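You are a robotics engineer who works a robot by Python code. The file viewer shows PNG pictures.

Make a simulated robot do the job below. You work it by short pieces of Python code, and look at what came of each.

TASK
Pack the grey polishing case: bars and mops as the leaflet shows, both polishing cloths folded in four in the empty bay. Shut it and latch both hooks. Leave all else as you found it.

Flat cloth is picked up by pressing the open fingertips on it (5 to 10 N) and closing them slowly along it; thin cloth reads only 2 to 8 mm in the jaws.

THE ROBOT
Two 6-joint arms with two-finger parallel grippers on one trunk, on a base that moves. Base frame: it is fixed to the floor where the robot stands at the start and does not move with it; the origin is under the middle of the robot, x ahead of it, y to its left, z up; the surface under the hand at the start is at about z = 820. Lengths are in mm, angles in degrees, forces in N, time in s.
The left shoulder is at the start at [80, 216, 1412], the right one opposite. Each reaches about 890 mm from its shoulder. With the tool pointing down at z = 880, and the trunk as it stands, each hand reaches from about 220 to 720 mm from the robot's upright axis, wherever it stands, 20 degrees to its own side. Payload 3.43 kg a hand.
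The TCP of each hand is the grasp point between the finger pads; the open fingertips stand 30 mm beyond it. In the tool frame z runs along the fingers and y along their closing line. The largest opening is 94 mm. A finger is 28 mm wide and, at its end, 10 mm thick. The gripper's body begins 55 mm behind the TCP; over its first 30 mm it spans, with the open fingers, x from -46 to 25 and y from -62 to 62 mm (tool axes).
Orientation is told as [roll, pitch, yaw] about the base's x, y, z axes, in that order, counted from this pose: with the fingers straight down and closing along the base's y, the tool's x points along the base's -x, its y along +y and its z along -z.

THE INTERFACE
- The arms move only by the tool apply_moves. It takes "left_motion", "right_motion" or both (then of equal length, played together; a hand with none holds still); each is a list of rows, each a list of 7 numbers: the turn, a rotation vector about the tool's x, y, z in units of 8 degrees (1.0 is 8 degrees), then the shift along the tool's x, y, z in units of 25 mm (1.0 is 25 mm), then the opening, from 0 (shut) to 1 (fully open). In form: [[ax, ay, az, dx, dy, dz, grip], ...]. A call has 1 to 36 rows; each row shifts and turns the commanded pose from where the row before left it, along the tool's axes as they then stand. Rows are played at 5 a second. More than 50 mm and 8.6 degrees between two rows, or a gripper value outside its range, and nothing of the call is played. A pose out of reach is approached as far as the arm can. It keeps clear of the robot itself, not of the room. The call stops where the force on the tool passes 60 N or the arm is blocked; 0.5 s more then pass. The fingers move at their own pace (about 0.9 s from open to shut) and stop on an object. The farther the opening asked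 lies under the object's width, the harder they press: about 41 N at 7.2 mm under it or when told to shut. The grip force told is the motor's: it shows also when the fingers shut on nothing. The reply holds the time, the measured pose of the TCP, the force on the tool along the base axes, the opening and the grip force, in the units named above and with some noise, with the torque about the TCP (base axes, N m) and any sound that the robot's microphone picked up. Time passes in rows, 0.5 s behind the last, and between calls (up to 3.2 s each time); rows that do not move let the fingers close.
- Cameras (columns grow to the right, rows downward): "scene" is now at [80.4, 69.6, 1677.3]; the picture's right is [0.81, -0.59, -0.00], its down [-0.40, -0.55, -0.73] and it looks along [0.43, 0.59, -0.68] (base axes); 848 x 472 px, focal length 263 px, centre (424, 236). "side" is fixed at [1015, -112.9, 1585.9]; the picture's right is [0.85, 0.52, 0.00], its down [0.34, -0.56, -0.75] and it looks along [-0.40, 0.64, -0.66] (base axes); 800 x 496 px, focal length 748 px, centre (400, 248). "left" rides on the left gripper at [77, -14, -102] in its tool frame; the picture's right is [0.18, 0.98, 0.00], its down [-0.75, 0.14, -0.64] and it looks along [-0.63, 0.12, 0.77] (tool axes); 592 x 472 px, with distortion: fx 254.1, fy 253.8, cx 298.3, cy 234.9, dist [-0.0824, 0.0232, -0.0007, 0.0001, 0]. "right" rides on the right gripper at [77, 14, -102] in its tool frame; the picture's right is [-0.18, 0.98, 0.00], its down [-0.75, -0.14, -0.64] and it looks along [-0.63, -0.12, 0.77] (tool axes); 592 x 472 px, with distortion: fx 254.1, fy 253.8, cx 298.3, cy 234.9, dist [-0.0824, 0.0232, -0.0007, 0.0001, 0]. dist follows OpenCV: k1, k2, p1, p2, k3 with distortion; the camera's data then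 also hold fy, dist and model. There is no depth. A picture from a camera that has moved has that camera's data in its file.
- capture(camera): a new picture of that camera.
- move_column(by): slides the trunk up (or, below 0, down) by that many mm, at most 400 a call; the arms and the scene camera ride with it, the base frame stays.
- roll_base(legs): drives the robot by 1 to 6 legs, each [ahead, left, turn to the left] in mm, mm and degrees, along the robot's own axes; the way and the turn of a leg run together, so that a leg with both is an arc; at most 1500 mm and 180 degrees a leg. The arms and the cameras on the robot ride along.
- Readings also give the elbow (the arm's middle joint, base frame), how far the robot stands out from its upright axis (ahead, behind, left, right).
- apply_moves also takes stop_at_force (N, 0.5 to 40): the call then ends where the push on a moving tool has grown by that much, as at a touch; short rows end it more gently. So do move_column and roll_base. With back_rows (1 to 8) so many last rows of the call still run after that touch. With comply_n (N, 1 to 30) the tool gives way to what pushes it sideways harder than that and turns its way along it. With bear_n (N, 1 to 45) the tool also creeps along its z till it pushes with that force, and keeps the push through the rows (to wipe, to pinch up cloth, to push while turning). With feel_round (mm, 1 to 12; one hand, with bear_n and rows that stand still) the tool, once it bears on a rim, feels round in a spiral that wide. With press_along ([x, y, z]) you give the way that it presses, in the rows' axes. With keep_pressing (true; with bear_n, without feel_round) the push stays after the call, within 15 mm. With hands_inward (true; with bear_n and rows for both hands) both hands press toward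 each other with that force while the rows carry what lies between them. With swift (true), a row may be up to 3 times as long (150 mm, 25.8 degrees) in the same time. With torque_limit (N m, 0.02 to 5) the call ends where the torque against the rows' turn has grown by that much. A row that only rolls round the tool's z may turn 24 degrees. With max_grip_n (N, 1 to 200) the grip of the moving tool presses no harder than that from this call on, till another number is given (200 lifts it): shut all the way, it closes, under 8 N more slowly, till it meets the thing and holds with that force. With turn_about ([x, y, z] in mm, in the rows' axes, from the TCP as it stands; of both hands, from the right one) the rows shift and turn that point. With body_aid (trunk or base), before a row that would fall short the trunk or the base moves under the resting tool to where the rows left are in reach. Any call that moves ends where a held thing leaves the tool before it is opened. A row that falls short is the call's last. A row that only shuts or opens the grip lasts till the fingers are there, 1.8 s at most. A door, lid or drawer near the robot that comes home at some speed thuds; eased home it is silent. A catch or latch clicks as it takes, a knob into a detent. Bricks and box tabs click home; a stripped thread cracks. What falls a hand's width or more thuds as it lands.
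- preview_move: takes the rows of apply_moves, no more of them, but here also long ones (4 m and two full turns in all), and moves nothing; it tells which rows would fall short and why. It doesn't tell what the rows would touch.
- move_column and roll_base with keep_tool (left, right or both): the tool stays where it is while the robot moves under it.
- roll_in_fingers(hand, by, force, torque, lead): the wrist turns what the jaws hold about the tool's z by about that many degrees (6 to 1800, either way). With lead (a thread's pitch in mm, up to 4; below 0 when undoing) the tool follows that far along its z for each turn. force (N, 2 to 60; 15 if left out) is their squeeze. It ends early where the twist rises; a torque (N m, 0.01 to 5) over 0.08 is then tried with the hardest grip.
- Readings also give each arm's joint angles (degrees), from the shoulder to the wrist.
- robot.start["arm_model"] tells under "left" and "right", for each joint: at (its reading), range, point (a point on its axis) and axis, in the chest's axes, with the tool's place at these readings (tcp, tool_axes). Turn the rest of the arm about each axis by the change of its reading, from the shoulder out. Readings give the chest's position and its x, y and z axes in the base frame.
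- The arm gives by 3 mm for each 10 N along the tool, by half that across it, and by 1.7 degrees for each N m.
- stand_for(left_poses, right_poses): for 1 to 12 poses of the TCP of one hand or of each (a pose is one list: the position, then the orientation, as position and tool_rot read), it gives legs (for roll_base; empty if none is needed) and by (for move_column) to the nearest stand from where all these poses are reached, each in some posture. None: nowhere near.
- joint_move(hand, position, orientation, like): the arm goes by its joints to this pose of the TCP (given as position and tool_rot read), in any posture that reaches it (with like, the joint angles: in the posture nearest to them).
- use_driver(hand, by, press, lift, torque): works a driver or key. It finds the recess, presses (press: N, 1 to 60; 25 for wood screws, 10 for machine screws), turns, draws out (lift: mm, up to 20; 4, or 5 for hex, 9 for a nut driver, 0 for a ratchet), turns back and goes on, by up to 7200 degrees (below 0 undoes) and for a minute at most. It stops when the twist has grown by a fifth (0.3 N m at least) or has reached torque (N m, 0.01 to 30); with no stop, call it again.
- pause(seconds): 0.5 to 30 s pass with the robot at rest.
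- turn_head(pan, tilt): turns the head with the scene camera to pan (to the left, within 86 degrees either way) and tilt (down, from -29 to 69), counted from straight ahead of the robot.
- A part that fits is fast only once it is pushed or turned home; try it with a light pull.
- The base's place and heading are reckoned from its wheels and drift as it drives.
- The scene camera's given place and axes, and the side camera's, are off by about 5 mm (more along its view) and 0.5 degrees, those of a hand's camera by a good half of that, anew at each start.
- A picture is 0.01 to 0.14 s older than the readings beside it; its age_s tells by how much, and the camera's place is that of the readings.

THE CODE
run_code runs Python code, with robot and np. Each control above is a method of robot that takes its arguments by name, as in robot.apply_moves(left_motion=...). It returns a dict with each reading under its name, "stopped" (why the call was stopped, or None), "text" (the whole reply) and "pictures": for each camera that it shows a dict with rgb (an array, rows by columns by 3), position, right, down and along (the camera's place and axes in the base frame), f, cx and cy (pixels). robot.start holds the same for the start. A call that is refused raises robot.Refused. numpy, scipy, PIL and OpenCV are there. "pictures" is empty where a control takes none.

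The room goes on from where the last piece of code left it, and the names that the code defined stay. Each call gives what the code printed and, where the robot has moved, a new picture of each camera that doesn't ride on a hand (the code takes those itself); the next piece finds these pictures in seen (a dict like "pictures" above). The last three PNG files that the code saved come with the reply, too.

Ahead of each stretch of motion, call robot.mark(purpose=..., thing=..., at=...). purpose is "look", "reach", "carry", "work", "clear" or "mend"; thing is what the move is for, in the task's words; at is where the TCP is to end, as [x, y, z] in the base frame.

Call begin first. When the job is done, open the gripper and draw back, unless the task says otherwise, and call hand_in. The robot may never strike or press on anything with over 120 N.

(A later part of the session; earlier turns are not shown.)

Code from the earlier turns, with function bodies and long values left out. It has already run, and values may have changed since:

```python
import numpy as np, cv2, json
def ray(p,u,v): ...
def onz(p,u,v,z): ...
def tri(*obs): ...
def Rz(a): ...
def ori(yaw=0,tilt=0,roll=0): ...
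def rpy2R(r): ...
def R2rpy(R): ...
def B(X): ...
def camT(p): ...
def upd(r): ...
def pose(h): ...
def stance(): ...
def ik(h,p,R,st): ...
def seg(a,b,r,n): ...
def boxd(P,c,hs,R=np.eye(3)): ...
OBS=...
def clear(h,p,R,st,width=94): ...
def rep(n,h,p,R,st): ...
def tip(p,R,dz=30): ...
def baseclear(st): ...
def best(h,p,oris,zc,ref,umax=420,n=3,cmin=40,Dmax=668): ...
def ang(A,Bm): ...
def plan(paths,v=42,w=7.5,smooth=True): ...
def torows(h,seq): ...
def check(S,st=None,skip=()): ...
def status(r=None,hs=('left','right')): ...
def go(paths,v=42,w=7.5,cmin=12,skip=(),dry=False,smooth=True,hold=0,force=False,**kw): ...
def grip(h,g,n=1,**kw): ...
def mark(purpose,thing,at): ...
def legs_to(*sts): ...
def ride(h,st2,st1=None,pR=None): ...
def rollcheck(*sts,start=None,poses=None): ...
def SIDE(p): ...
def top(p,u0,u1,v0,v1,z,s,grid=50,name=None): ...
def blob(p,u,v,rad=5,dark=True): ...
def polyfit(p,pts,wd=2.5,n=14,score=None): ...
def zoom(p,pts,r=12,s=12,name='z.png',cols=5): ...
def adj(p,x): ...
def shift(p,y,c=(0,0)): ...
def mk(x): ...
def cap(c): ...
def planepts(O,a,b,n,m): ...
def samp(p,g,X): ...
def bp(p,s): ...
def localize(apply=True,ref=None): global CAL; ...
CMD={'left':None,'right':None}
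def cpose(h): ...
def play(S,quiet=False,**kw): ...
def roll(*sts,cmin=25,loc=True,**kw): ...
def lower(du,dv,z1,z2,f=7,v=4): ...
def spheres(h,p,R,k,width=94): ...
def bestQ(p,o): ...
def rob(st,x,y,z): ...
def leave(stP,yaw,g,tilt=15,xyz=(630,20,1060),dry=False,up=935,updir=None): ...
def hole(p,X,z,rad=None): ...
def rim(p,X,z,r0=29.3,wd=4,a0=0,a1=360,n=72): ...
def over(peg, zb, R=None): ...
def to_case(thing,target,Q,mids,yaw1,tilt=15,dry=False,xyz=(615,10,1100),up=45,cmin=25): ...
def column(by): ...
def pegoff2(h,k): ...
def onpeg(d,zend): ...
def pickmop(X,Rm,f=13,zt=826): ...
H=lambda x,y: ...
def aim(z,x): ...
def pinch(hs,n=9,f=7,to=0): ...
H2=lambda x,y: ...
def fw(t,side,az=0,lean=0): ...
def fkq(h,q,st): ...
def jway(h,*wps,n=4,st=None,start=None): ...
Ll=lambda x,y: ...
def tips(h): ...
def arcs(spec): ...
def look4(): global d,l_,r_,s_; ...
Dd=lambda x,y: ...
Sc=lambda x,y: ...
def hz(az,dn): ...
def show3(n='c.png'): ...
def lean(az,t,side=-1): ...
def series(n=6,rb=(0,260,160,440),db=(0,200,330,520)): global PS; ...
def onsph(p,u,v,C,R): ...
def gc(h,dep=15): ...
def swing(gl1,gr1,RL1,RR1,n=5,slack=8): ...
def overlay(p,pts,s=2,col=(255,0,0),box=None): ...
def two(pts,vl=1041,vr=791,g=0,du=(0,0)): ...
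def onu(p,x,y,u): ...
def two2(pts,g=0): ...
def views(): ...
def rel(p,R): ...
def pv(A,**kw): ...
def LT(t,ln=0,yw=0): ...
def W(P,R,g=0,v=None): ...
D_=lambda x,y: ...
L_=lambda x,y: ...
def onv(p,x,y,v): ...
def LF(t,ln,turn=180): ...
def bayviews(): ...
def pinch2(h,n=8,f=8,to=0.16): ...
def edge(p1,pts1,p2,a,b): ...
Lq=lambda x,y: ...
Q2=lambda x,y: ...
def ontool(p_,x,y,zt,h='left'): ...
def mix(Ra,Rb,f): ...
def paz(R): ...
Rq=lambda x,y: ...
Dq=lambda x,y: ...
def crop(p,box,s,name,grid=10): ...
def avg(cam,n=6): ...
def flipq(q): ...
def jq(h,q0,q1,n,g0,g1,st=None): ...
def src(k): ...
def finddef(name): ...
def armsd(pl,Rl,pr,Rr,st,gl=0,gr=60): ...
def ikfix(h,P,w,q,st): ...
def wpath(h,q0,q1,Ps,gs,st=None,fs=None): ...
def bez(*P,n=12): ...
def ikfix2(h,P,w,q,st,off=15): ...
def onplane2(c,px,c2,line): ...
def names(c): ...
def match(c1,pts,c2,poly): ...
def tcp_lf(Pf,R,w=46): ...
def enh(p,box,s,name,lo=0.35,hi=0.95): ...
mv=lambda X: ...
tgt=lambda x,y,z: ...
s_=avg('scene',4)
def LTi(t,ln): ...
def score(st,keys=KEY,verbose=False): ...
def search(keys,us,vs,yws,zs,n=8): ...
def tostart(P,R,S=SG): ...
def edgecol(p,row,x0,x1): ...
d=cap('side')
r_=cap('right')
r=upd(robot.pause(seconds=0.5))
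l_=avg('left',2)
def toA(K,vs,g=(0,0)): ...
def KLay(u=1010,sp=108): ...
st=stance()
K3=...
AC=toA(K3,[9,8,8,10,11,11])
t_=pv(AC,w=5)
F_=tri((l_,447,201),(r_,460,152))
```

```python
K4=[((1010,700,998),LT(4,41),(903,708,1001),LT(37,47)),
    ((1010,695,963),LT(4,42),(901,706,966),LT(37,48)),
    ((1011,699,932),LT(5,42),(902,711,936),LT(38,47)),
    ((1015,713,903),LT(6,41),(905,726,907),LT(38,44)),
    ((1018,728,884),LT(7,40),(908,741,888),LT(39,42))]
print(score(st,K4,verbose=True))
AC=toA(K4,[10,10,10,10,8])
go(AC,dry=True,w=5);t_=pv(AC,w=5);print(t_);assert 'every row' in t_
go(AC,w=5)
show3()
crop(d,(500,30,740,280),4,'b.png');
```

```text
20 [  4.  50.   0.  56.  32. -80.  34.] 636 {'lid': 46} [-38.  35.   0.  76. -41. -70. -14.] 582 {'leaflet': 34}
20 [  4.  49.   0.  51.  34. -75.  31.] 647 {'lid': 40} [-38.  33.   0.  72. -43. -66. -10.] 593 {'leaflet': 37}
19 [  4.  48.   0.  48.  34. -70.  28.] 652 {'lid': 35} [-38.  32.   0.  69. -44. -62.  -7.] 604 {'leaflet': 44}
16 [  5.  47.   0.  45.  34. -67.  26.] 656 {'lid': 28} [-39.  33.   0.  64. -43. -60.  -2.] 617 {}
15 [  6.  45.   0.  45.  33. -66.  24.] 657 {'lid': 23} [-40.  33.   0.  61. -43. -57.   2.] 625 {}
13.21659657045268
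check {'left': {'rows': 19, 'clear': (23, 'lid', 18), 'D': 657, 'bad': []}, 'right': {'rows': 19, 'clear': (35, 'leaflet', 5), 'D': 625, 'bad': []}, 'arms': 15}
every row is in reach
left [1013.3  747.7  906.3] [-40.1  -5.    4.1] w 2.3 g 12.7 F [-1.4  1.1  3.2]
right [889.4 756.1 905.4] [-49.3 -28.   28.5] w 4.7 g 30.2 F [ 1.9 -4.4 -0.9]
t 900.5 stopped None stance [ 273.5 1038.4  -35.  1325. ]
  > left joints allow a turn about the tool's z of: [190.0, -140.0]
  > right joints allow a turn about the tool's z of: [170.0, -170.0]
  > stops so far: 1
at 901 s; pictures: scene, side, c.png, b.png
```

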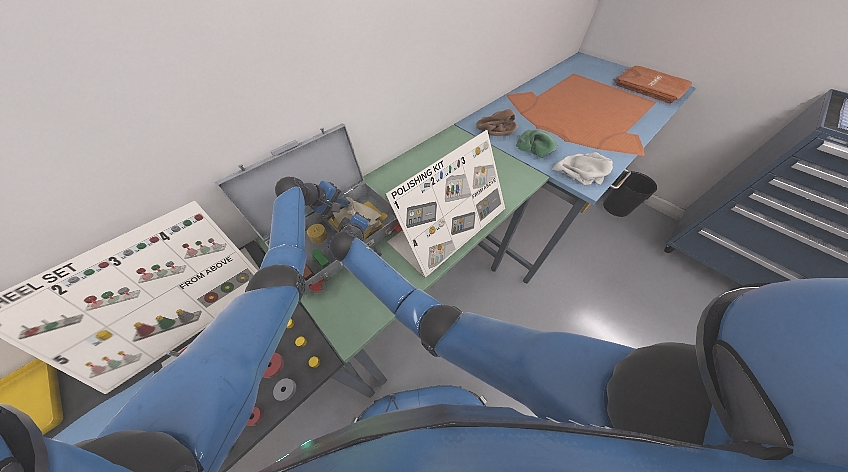

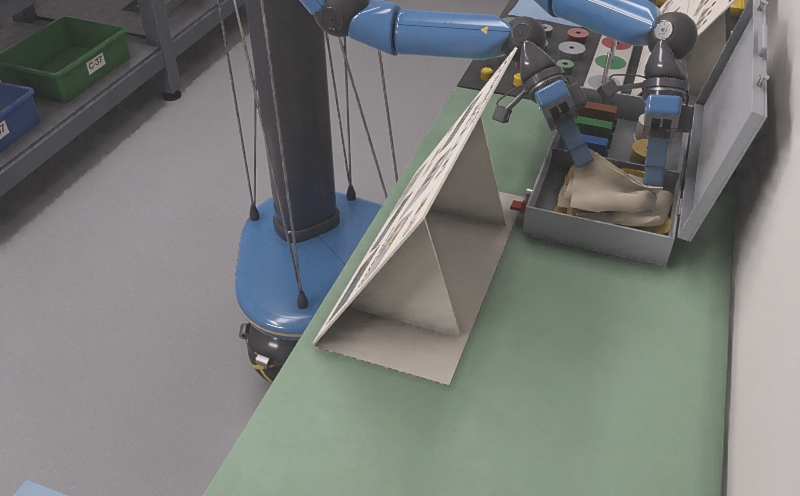

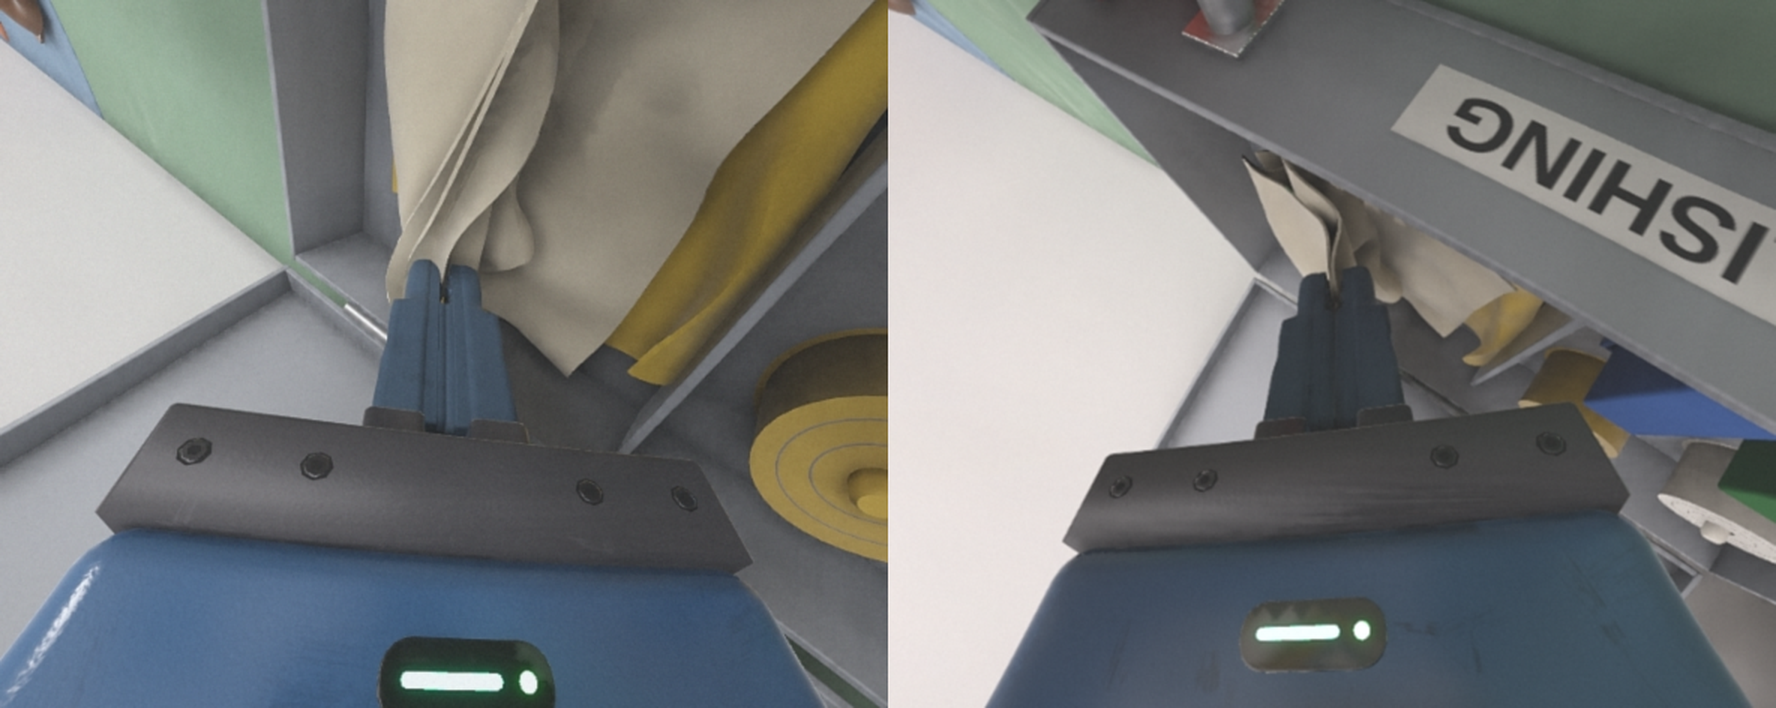

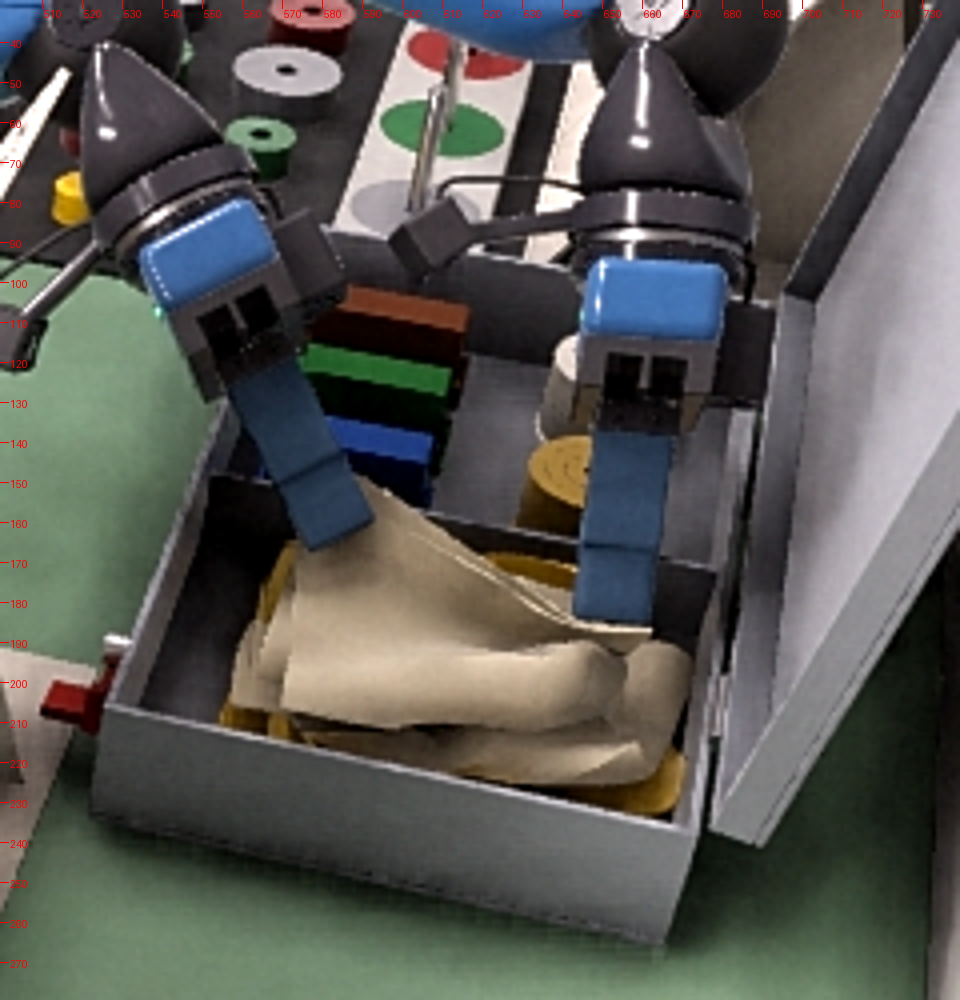

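```python
print('nose',[onz(d,*p_,850).round() for p_ in [(557,205),(575,212),(620,223),(655,225),(668,212)]])
TW=lambda t,l,a:LT(t,l)@Rz(a)
for a in (-25,0,25): print(a,(TW(37,50,a)@np.array([88,14,-146.])).round())
for a in (0,15,25,35):
  for tr,lr in ((37,50),(34,55),(37,58)):
    print(a,tr,lr,end=' ');score(st,[((1012,640,968),LT(3,50),(908,662,970),TW(tr,lr,a))],verbose=True)
```

```text
nose [array([887., 672., 850.]), array([917., 665., 850.]), array([988., 662., 850.]), array([1039.,  676.,  850.]), array([1055.,  717.,  850.])]
-25 [-156.   34.   61.]
0 [-158.   58.   30.]
25 [-147.   87.    8.]
0 37 50 15 [  2.  57.   0.  33.  44. -62.  23.] 673 {'lid': 34} [-34.  34.   0.  70. -43. -62. -13.] 600 {'leaflet': -2}
0 34 55 10 [  2.  57.   0.  33.  44. -62.  23.] 673 {'lid': 34} [-36.  36.   0.  66. -50. -64. -10.] 612 {'leaflet': 8}
0 37 58 14 [  2.  57.   0.  33.  44. -62.  23.] 673 {'lid': 34} [-36.  34.   0.  67. -52. -60. -11.] 608 {'leaflet': 4}
15 37 50 20 [  2.  57.   0.  33.  44. -62.  23.] 673 {'lid': 34} [-34.  34.   0.  70. -43. -62.   2.] 600 {'leaflet': 6}
15 34 55 16 [  2.  57.   0.  33.  44. -62.  23.] 673 {'lid': 34} [-36.  36.   0.  66. -50. -64.   5.] 612 {'leaflet': 18}
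15 37 58 22 [  2.  57.   0.  33.  44. -62.  23.] 673 {'lid': 34} [-36.  34.   0.  67. -52. -60.   4.] 608 {'leaflet': 18}
25 37 50 20 [  2.  57.   0.  33.  44. -62.  23.] 673 {'lid': 34} [-34.  34.   0.  70. -43. -62.  12.] 600 {'leaflet': 4}
25 34 55 17 [  2.  57.   0.  33.  44. -62.  23.] 673 {'lid': 34} [-36.  36.   0.  66. -50. -64.  15.] 612 {'leaflet': 16}
25 37 58 24 [  2.  57.   0.  33.  44. -62.  23.] 673 {'lid': 34} [-36.  34.   0.  67. -52. -60.  14.] 608 {'leaflet': 15}
35 37 50 16 [  2.  57.   0.  33.  44. -62.  23.] 673 {'lid': 34} [-34.  34.   0.  70. -43. -62.  22.] 600 {'leaflet': 4}
35 34 55 18 [  2.  57.   0.  33.  44. -62.  23.] 673 {'lid': 34} [-36.  36.   0.  66. -50. -64.  25.] 612 {'leaflet': 15}
35 37 58 25 [  2.  57.   0.  33.  44. -62.  23.] 673 {'lid': 34} [-36.  34.   0.  67. -52. -60.  24.] 608 {'leaflet': 14}
at 901 s; pictures: none, as the robot has not moved
```

```python
K5=[((1014,716,930),LT(7,42),(906,728,934),TW(39,46,4)),
    ((1012,700,985),LT(7,44),(905,714,989),TW(39,52,10)),
    ((1012,686,1008),LT(8,46),(905,702,1012),TW(39,57,15)),
    ((1012,668,1002),LT(8,48),(906,686,1005),TW(39,60,18)),
    ((1012,652,985),LT(9,48),(907,672,987),TW(39,61,19)),
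    ((1012,640,966),LT(10,48),(908,661,968),TW(39,61,19))]
print(score(st,K5,verbose=True))
AC=toA(K5,[12,12,9,9,9,8])
go(AC,dry=True,w=5);t_=pv(AC,w=5);print(t_);assert 'every row' in t_
mark('mend','cream polishing cloth, taking a pleat out of the second fold',AC['right'][-1][0])
go(AC,w=5)
show3()
crop(d,(500,30,740,280),4,'b.png');
```

```text
15 [  5.  45.   0.  53.  33. -71.  29.] 641 {'lid': 35} [-40.  32.   0.  68. -44. -62.  -1.] 606 {}
16 [  5.  47.   0.  59.  33. -76.  34.] 629 {'lid': 46} [-39.  33.   0.  74. -46. -66.  -2.] 588 {'leaflet': 40}
15 [  4.  47.   0.  60.  34. -75.  36.] 625 {'lid': 52} [-39.  34.   0.  75. -50. -66.   0.] 584 {'leaflet': 31}
15 [  3.  48.   0.  56.  35. -71.  35.] 635 {'lid': 50} [-38.  33.   0.  73. -52. -63.   4.] 590 {'leaflet': 22}
13 [  1.  49.   0.  51.  35. -66.  34.] 645 {'lid': 49} [-37.  33.   0.  70. -54. -59.   7.] 599 {'leaflet': 20}
9 [ -0.  50.   0.  46.  35. -61.  32.] 654 {'lid': 48} [-36.  33.   0.  67. -55. -57.   9.] 608 {'leaflet': 17}
14.12948518951707
check {'left': {'rows': 21, 'clear': (24, 'lid', 0), 'D': 656, 'bad': []}, 'right': {'rows': 21, 'clear': (17, 'leaflet', 19), 'D': 623, 'bad': []}, 'arms': 9}
every row is in reach
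left [1005.5  662.4  985. ] [-48.   -6.3   7. ] w 2.3 g 12.6 F [-1.5 -0.2  3.1]
right [889.3 681.1 978.7] [-62.6 -35.   26.3] w 4.7 g 30.1 F [ 3.4 -3.6 -1.8]
t 905.2 stopped None stance [ 273.5 1038.4  -35.  1325. ]
  > left joints allow a turn about the tool's z of: [200.0, -140.0]
  > right joints allow a turn about the tool's z of: [160.0, -180.0]
  > stops so far: 1
at 906 s; pictures: scene, side, c.png, b.png
```

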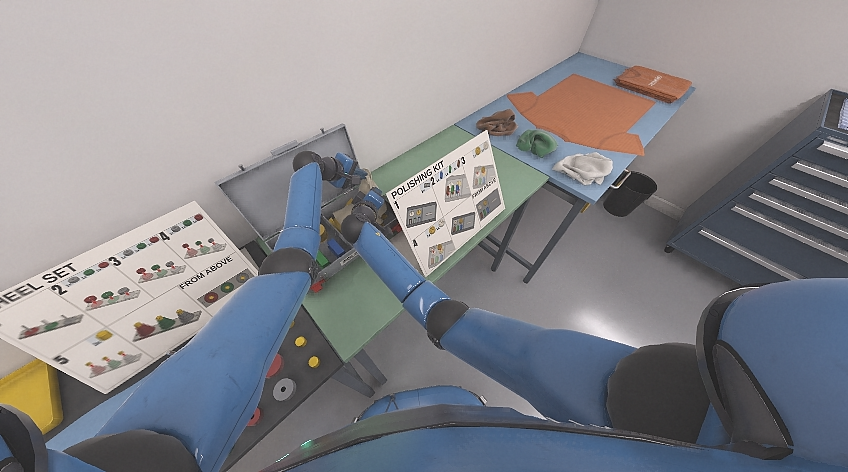

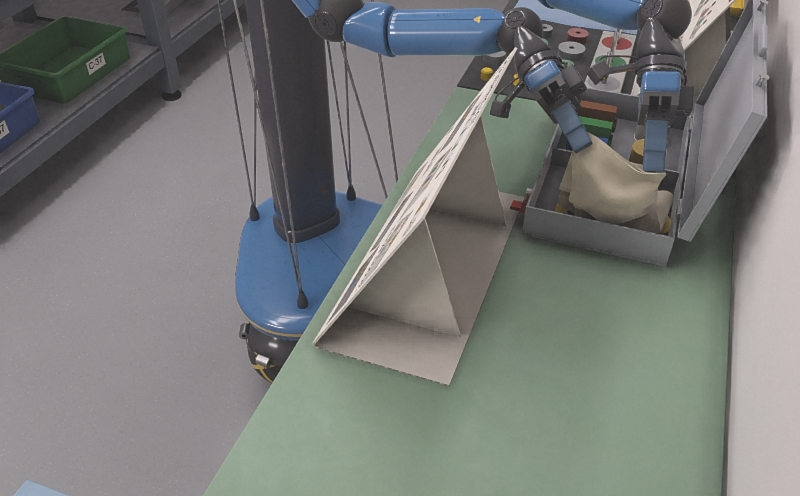

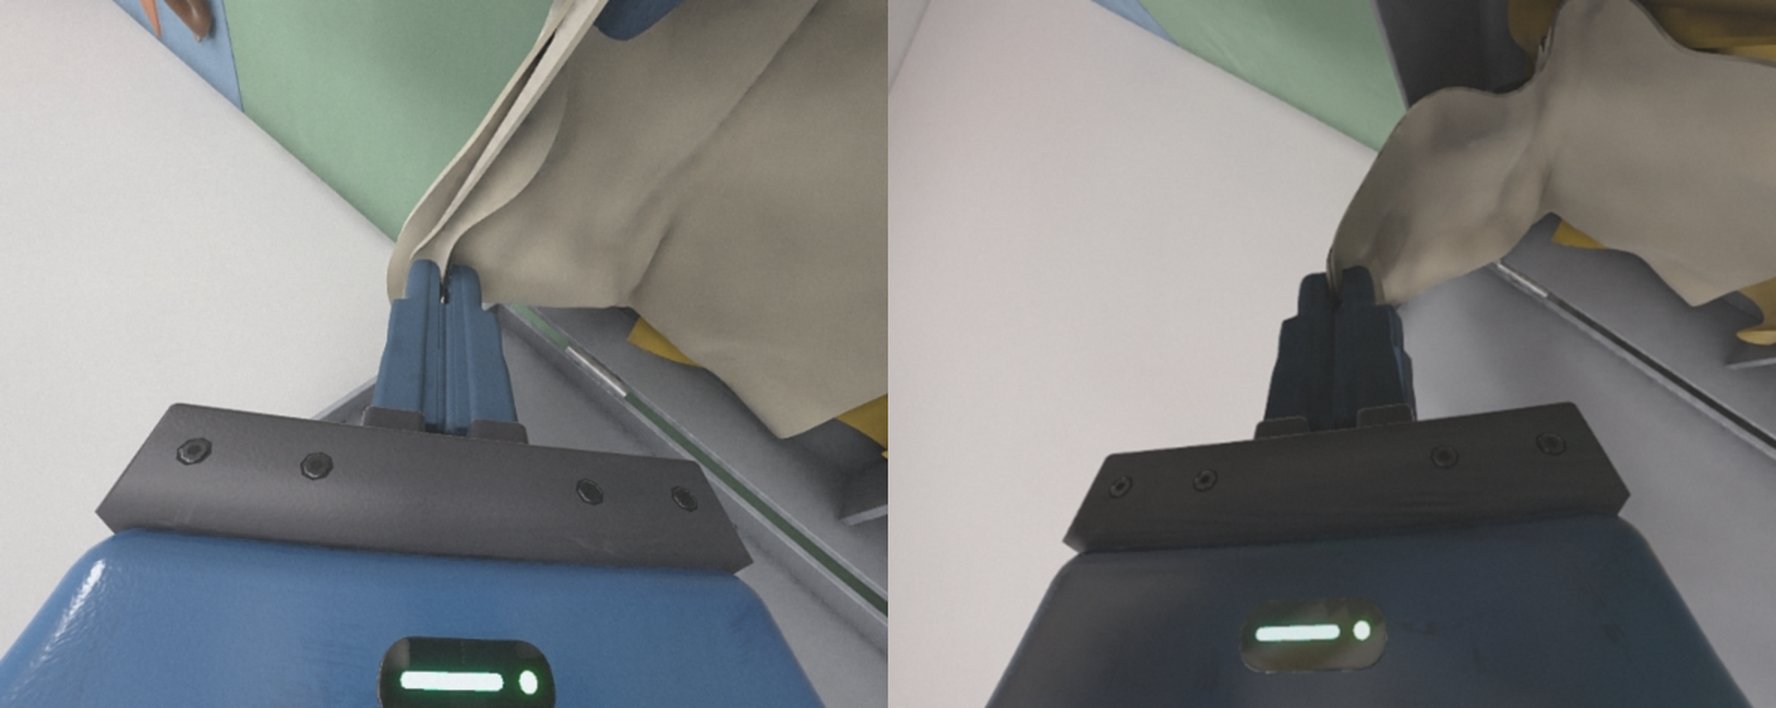

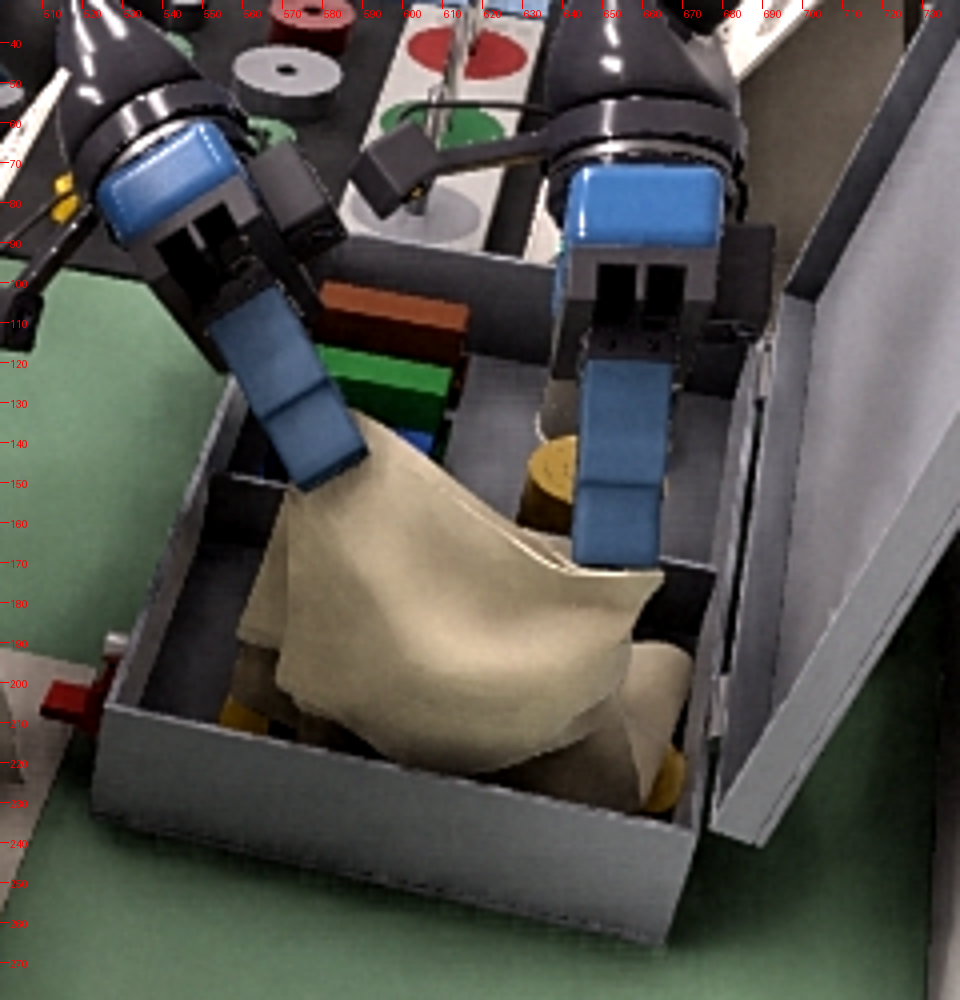

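```python
print('far kink',tri((l_,421,204),(r_,441,143)),tri((l_,421,204),(d,659,231)))
print('far corner',tri((l_,522,292),(r_,536,203)))
farL=[(330,206),(360,205),(390,206),(410,204),(421,204),(440,224),(465,246),(490,266),(522,292)]
match(r_,[(345,197),(375,184),(400,176),(420,160),(441,143),(470,160),(500,174),(536,203)],l_,farL)
nearS=[(572,152),(571,170),(569,190),(569,201),(575,208)]
nearS2=[(571,153),(564,172),(559,188),(559,200),(566,208)]
match(r_,[(305,150),(325,110),(348,74),(380,58),(425,57),(445,20),(475,0),(530,35),(585,43)],d,nearS2)
enh(r_,(270,0,592,240),4,'a.png',0.0,0.6);crop(d,(545,140,690,245),9,'b.png');enh(l_,(250,0,592,320),3,'c.png',0.2,0.8)
```

```text
far kink (array([1041.4,  681.6,  845.9]), [1.7014374936489847, 1.70143749364902]) (array([1047. ,  678.7,  837.9]), [0.8138890006699775, 0.8138890006699058])
far corner (array([1048.5,  782.1,  846.6]), [0.2544992460639541, 0.2544992460637683])
(345, 197) [330. 206.] [1019.  650.  946.] 5.1
(375, 184) [363.8 205.1] [1024.  662.  919.] 0.1
(400, 176) [397.4 205.3] [1020.  677.  900.] 0.1
(420, 160) [413.7 204. ] [1027.  681.  876.] 0.1
(441, 143) [423.7 206.8] [1042.  683.  845.] 0.0
(470, 160) [450.7 233.4] [1048.  715.  843.] 0.0
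(500, 174) [478.8 257.1] [1053.  744.  839.] 0.1
(536, 203) [522. 292.] [1048.  782.  847.] 0.5
(305, 150) [568.2 160.6] [893. 656. 948.] 0.0
(325, 110) [563.6 173.4] [890. 653. 926.] 0.1
(348, 74) [560.2 184.3] [888. 653. 905.] 0.0
(380, 58) [559.4 186.9] [887. 663. 892.] 0.2
(425, 57) [560.3 184. ] [886. 682. 885.] 0.0
(445, 20) [559.  195.6] [887. 678. 865.] 0.1
(475, 0) [559.1 200.1] [888. 683. 852.] 0.2
(530, 35) [560.5 183.3] [883. 712. 864.] 0.1
(585, 43) [562.1 178.2] [882. 729. 863.] 0.2
at 906 s; pictures: a.png, b.png, c.png
```

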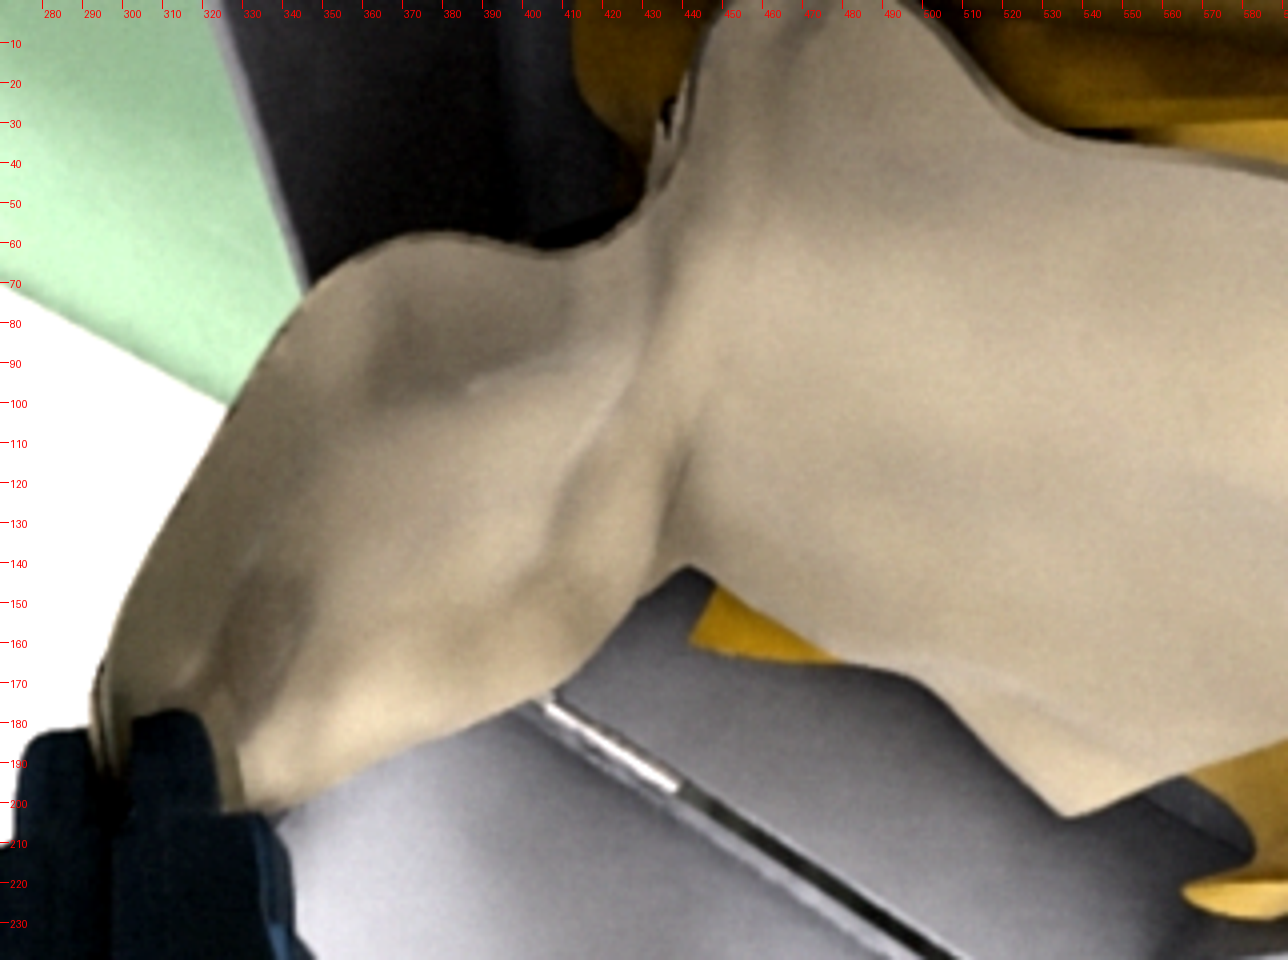

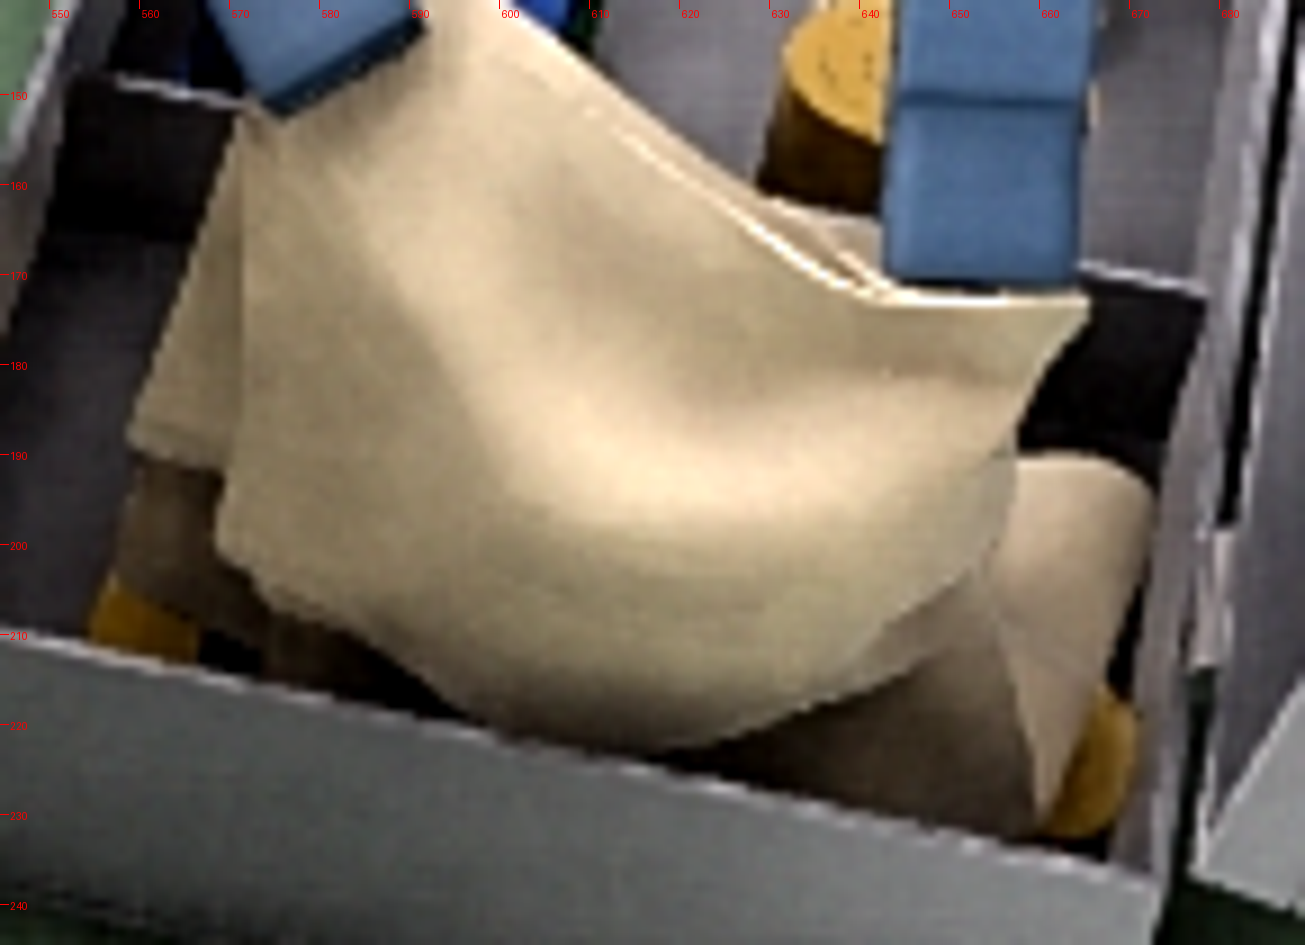

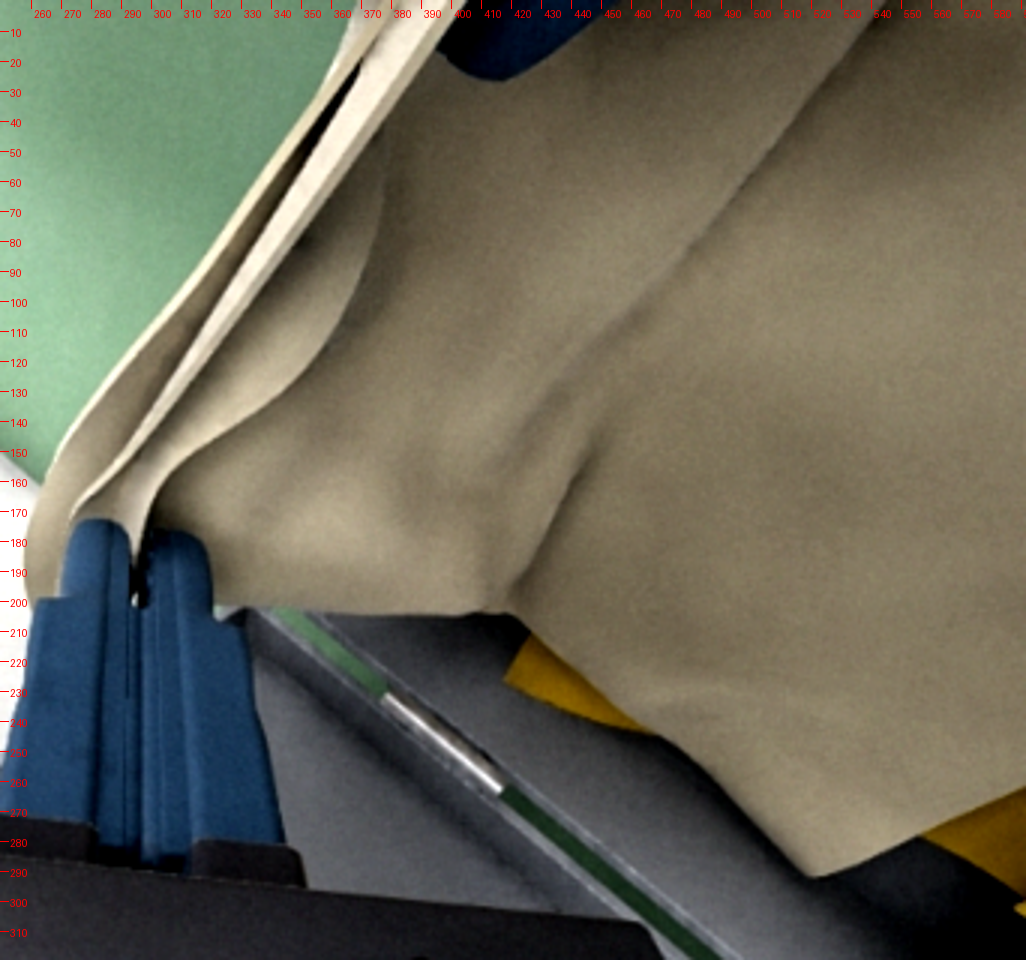

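```python
OBS['table']=(np.array([885.,520,805]),np.array([275.,1500,15]),np.eye(3))
OBS['cfront']=(np.array([844.5,818.5,848.5]),np.array([2.,201,28.5]),np.eye(3))
OBS['cdiv']=(np.array([954.,822,848.5]),np.array([111.,2,28.5]),np.eye(3))
OBS['cright']=(np.array([954.,620,848.5]),np.array([111.,2,28.5]),np.eye(3))
for zt in (1325,1250,1210):
  s_t=np.r_[st[:3],zt]
  for tl,ll,tr,lr,a in ((12,55,42,70,15),(12,60,42,76,15),(10,60,40,76,20),(14,60,44,76,10),(10,66,40,82,10)):
    print(zt,tl,ll,tr,lr,a,end=' ');sc=score(s_t,[((1010,605,938),LT(tl,ll),(906,618,944),TW(tr,lr,a))],verbose=True)
    if sc==-999: print('out')
```

```text
1325 12 55 42 70 15 6 [ -2.  53.   0.  31.  46. -46.  22.] 675 {'lid': 46, 'cright': 42} [-31.  31.   0.  61. -67. -45.  11.] 624 {'leaflet': 22, 'leafsup': 27, 'cfront': 32, 'cright': 43}
1325 12 60 42 76 15 6 [ -1.  52.   0.  31.  55. -43.  15.] 675 {'lid': 44, 'cright': 41} [-32.  31.   0.  57. -77. -45.  17.] 633 {'leaflet': 26, 'leafsup': 25, 'cfront': 23, 'cright': 42}
1325 10 60 40 76 20 10 [ -1.  55.   0.  24.  58. -44.  11.] 680 {'lid': 40, 'cright': 41} [-33.  32.   0.  55. -78. -47.  23.] 637 {'leaflet': 27, 'leafsup': 34, 'cfront': 24, 'cright': 42}
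1325 14 60 44 76 10 3 [ -2.  50.   0.  35.  52. -42.  19.] 671 {'lid': 48, 'cright': 40} [-31.  30.   0.  59. -76. -42.  11.] 629 {'leaflet': 22, 'leafsup': 17, 'cfront': 22, 'cright': 42}
1325 10 66 40 82 10 7 [  0.  57.   0.  17.  73. -42.  -3.] 683 {'lid': 38, 'cright': 39} [-33.  33.   0.  50. -88. -47.  18.] 647 {'leaflet': 27, 'leafsup': 25, 'cfront': 13, 'cdiv': 59, 'cright': 41}
1250 12 55 42 70 15 6 [ -2.  51.   0.  49.  38. -57.  35.] 650 {'lid': 46, 'cright': 42} [-31.  31.   0.  74. -57. -51.  -4.] 589 {'leaflet': 22, 'leafsup': 27, 'cfront': 32, 'cright': 43}
1250 12 60 42 76 15 6 [ -1.  49.   0.  50.  44. -54.  32.] 649 {'lid': 44, 'cright': 41} [-32.  31.   0.  71. -65. -49.  -1.] 596 {'leaflet': 26, 'leafsup': 25, 'cfront': 23, 'cright': 42}
1250 10 60 40 76 20 10 [ -1.  51.   0.  47.  46. -55.  29.] 654 {'lid': 40, 'cright': 41} [-33.  32.   0.  70. -66. -51.   5.] 601 {'leaflet': 27, 'leafsup': 34, 'cfront': 24, 'cright': 42}
1250 14 60 44 76 10 3 [ -2.  48.   0.  52.  41. -53.  34.] 644 {'lid': 48, 'cright': 40} [-31.  30.   0.  73. -63. -47.  -8.] 592 {'leaflet': 22, 'leafsup': 17, 'cfront': 22, 'cright': 42}
1250 10 66 40 82 10 7 [  0.  49.   0.  46.  54. -52.  24.] 655 {'lid': 38, 'cright': 39} [-33.  31.   0.  67. -75. -50.  -1.] 609 {'leaflet': 27, 'leafsup': 25, 'cfront': 13, 'cdiv': 59, 'cright': 41}
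1210 12 55 42 70 15 6 [ -2.  52.   0.  54.  36. -62.  39.] 640 {'lid': 46, 'cright': 42} [-31.  32.   0.  79. -53. -55. -11.] 573 {'leaflet': 22, 'leafsup': 27, 'cfront': 32, 'cright': 43}
1210 12 60 42 76 15 6 [ -1.  50.   0.  55.  41. -59.  37.] 638 {'lid': 44, 'cright': 41} [-32.  32.   0.  77. -60. -52.  -9.] 580 {'leaflet': 26, 'leafsup': 25, 'cfront': 23, 'cright': 42}
1210 10 60 40 76 20 10 [ -1.  51.   0.  52.  43. -60.  35.] 643 {'lid': 40, 'cright': 41} [-33.  33.   0.  75. -62. -54.  -2.] 585 {'leaflet': 27, 'leafsup': 34, 'cfront': 24, 'cright': 42}
1210 14 60 44 76 10 3 [ -2.  49.   0.  57.  39. -58.  39.] 633 {'lid': 48, 'cright': 40} [-31.  31.   0.  78. -58. -50. -15.] 575 {'leaflet': 22, 'leafsup': 17, 'cfront': 22, 'cright': 42}
1210 10 66 40 82 10 7 [  0.  49.   0.  53.  50. -56.  30.] 643 {'lid': 38, 'cright': 39} [-33.  32.   0.  73. -69. -52.  -9.] 592 {'leaflet': 27, 'leafsup': 25, 'cfront': 13, 'cdiv': 59, 'cright': 41}
at 906 s; pictures: none, as the robot has not moved
```

```python
s_t=np.r_[st[:3],1250]
K6=[((1012,624,968),LT(10,55),(906,640,972),TW(40,68,20)),
    ((1012,607,962),LT(10,62),(905,620,966),TW(41,75,20)),
    ((1012,603,942),LT(10,63),(905,614,946),TW(41,75,20)),
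    ((1012,605,929),LT(10,62),(905,616,933),TW(41,72,20))]
sc=score(s_t,K6,verbose=True);print(sc);assert sc>=14
mark('mend','cream polishing cloth, flattening the lower half',tip(np.array(K6[-1][2],float),K6[-1][3]))
r=upd(robot.move_column(by=-75,keep_tool='both'));CMD['left']=CMD['right']=None;status(r)
AC=toA(K6,[8,8,7,6])
go(AC,dry=True,w=4);t_=pv(AC,w=4);print(t_);assert 'every row' in t_
go(AC,w=4)
show3()
crop(d,(500,30,740,280),4,'b.png');
```

```text
12 [  0.  51.   0.  55.  38. -65.  37.] 638 {'lid': 46} [-34.  33.   0.  77. -55. -59.  -2.] 580 {'leaflet': 9, 'leafsup': 58}
15 [ -0.  50.   0.  50.  47. -57.  31.] 647 {'lid': 42} [-32.  32.   0.  74. -62. -52.  -0.] 587 {'leaflet': 13, 'leafsup': 34, 'cfront': 48}
15 [ -0.  51.   0.  46.  50. -53.  27.] 655 {'lid': 38, 'cright': 44} [-32.  31.   0.  71. -64. -50.   3.] 596 {'leaflet': 23, 'leafsup': 28, 'cfront': 28, 'cright': 44}
15 [ -0.  51.   0.  44.  50. -53.  25.] 658 {'lid': 36, 'cright': 31} [-32.  31.   0.  71. -61. -51.   4.] 598 {'leaflet': 28, 'leafsup': 23, 'cfront': 19, 'cright': 32}
11.61005601861359
Traceback (most recent call last):
  File "code308", line 7, in <module>
    sc=score(s_t,K6,verbose=True);print(sc);assert sc>=14
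                                                   ^^^^^^
AssertionError
at 906 s; pictures: none, as the robot has not moved
```

```python
def who(h,P,R,s_t,ob='leaflet',g=5):
    p=tip(np.array(P,float),R);k=clear(h,p,R,s_t,g);dd=boxd(k['P'],*OBS[ob]);i=np.argsort(dd)[:3]
    return [(round(dd[j]),(R.T@(k['P'][j,:3]-p)).round().tolist()) for j in i]
for P_,R_ in [((906,640,972),TW(40,68,20)),((906,640,968),TW(40,70,14)),((906,620,962),TW(41,76,14)),((906,620,962),TW(40,77,18))]: print(who('right',P_,R_,s_t))
K6=[((1013,624,966),LT(10,56),(907,640,967),TW(40,70,17)),
    ((1013,607,959),LT(10,63),(907,620,961),TW(40,77,18)),
    ((1013,603,942),LT(10,63),(906,614,945),TW(41,76,20)),
    ((1013,605,929),LT(10,62),(906,616,933),TW(41,72,20))]
print(score(s_t,K6,verbose=True))
```

```text
[(9, [9.0, -48.0, -118.0]), (17, [88.0, 14.0, -116.0]), (24, [9.0, -48.0, -95.0])]
[(13, [88.0, 14.0, -116.0]), (15, [9.0, -48.0, -118.0]), (25, [77.0, 14.0, -102.0])]
[(18, [9.0, -48.0, -118.0]), (18, [88.0, 14.0, -116.0]), (26, [50.0, 10.0, -135.0])]
[(19, [9.0, -48.0, -118.0]), (24, [88.0, 14.0, -116.0]), (32, [50.0, 10.0, -135.0])]
12 [  0.  51.   0.  54.  40. -64.  36.] 639 {'lid': 44} [-34.  33.   0.  75. -58. -57.  -3.] 585 {'leaflet': 16, 'leafsup': 55, 'cfront': 56}
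12 [  0.  50.   0.  49.  48. -56.  29.] 649 {'lid': 40} [-33.  32.   0.  71. -66. -52.   1.] 596 {'leaflet': 21, 'leafsup': 34, 'cfront': 39, 'cright': 59}
16 [ -0.  51.   0.  45.  50. -53.  26.] 656 {'lid': 37, 'cright': 44} [-32.  31.   0.  71. -65. -50.   4.] 598 {'leaflet': 25, 'leafsup': 27, 'cfront': 25, 'cright': 43}
15 [ -0.  51.   0.  44.  50. -53.  25.] 659 {'lid': 35, 'cright': 31} [-32.  31.   0.  71. -61. -51.   4.] 598 {'leaflet': 28, 'leafsup': 24, 'cfront': 19, 'cright': 32}
10.837120886647881
at 906 s; pictures: none, as the robot has not moved
```

```python
mark('mend','cream polishing cloth, flattening the lower half',tip(np.array(K6[-1][2],float),K6[-1][3]))
r=upd(robot.move_column(by=-75,keep_tool='both'));CMD['left']=CMD['right']=None;status(r)
AC=toA(K6,[8,8,7,6])
go(AC,dry=True,w=4);t_=pv(AC,w=4);print(t_);assert 'every row' in t_
go(AC,w=4)
show3()
crop(d,(500,30,740,280),4,'b.png');
```

```text
left [1005.6  662.8  985.2] [-48.3  -6.5   7. ] w 2.3 g 12.9 F [-0.5 -0.6  3.2]
right [889.7 680.6 979.6] [-62.6 -35.1  26.3] w 4.7 g 30.1 F [ 3.2 -4.2 -2.4]
t 907.8 stopped None stance [ 273.5 1038.4  -35.  1252.3]
  > stops so far: 1
check {'left': {'rows': 12, 'clear': (35, 'lid', 10), 'D': 660, 'bad': []}, 'right': {'rows': 12, 'clear': (16, 'leaflet', 2), 'D': 599, 'bad': []}, 'arms': 9}
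every row is in reach
left [1007.5  630.1  942.7] [-62.2  -4.7   9. ] w 2.3 g 12.4 F [-1.6 -0.1  3.7]
right [885.9 637.2 939.6] [-74.4 -31.   34. ] w 4.7 g 30.3 F [ 3.2 -2.5 -0.6]
t 911.1 stopped None stance [ 273.5 1038.4  -35.  1252.3]
  > left joints allow a turn about the tool's z of: [190.0, -140.0]
  > right joints allow a turn about the tool's z of: [160.0, -170.0]
  > stops so far: 1
at 911 s; pictures: scene, side, c.png, b.png
```

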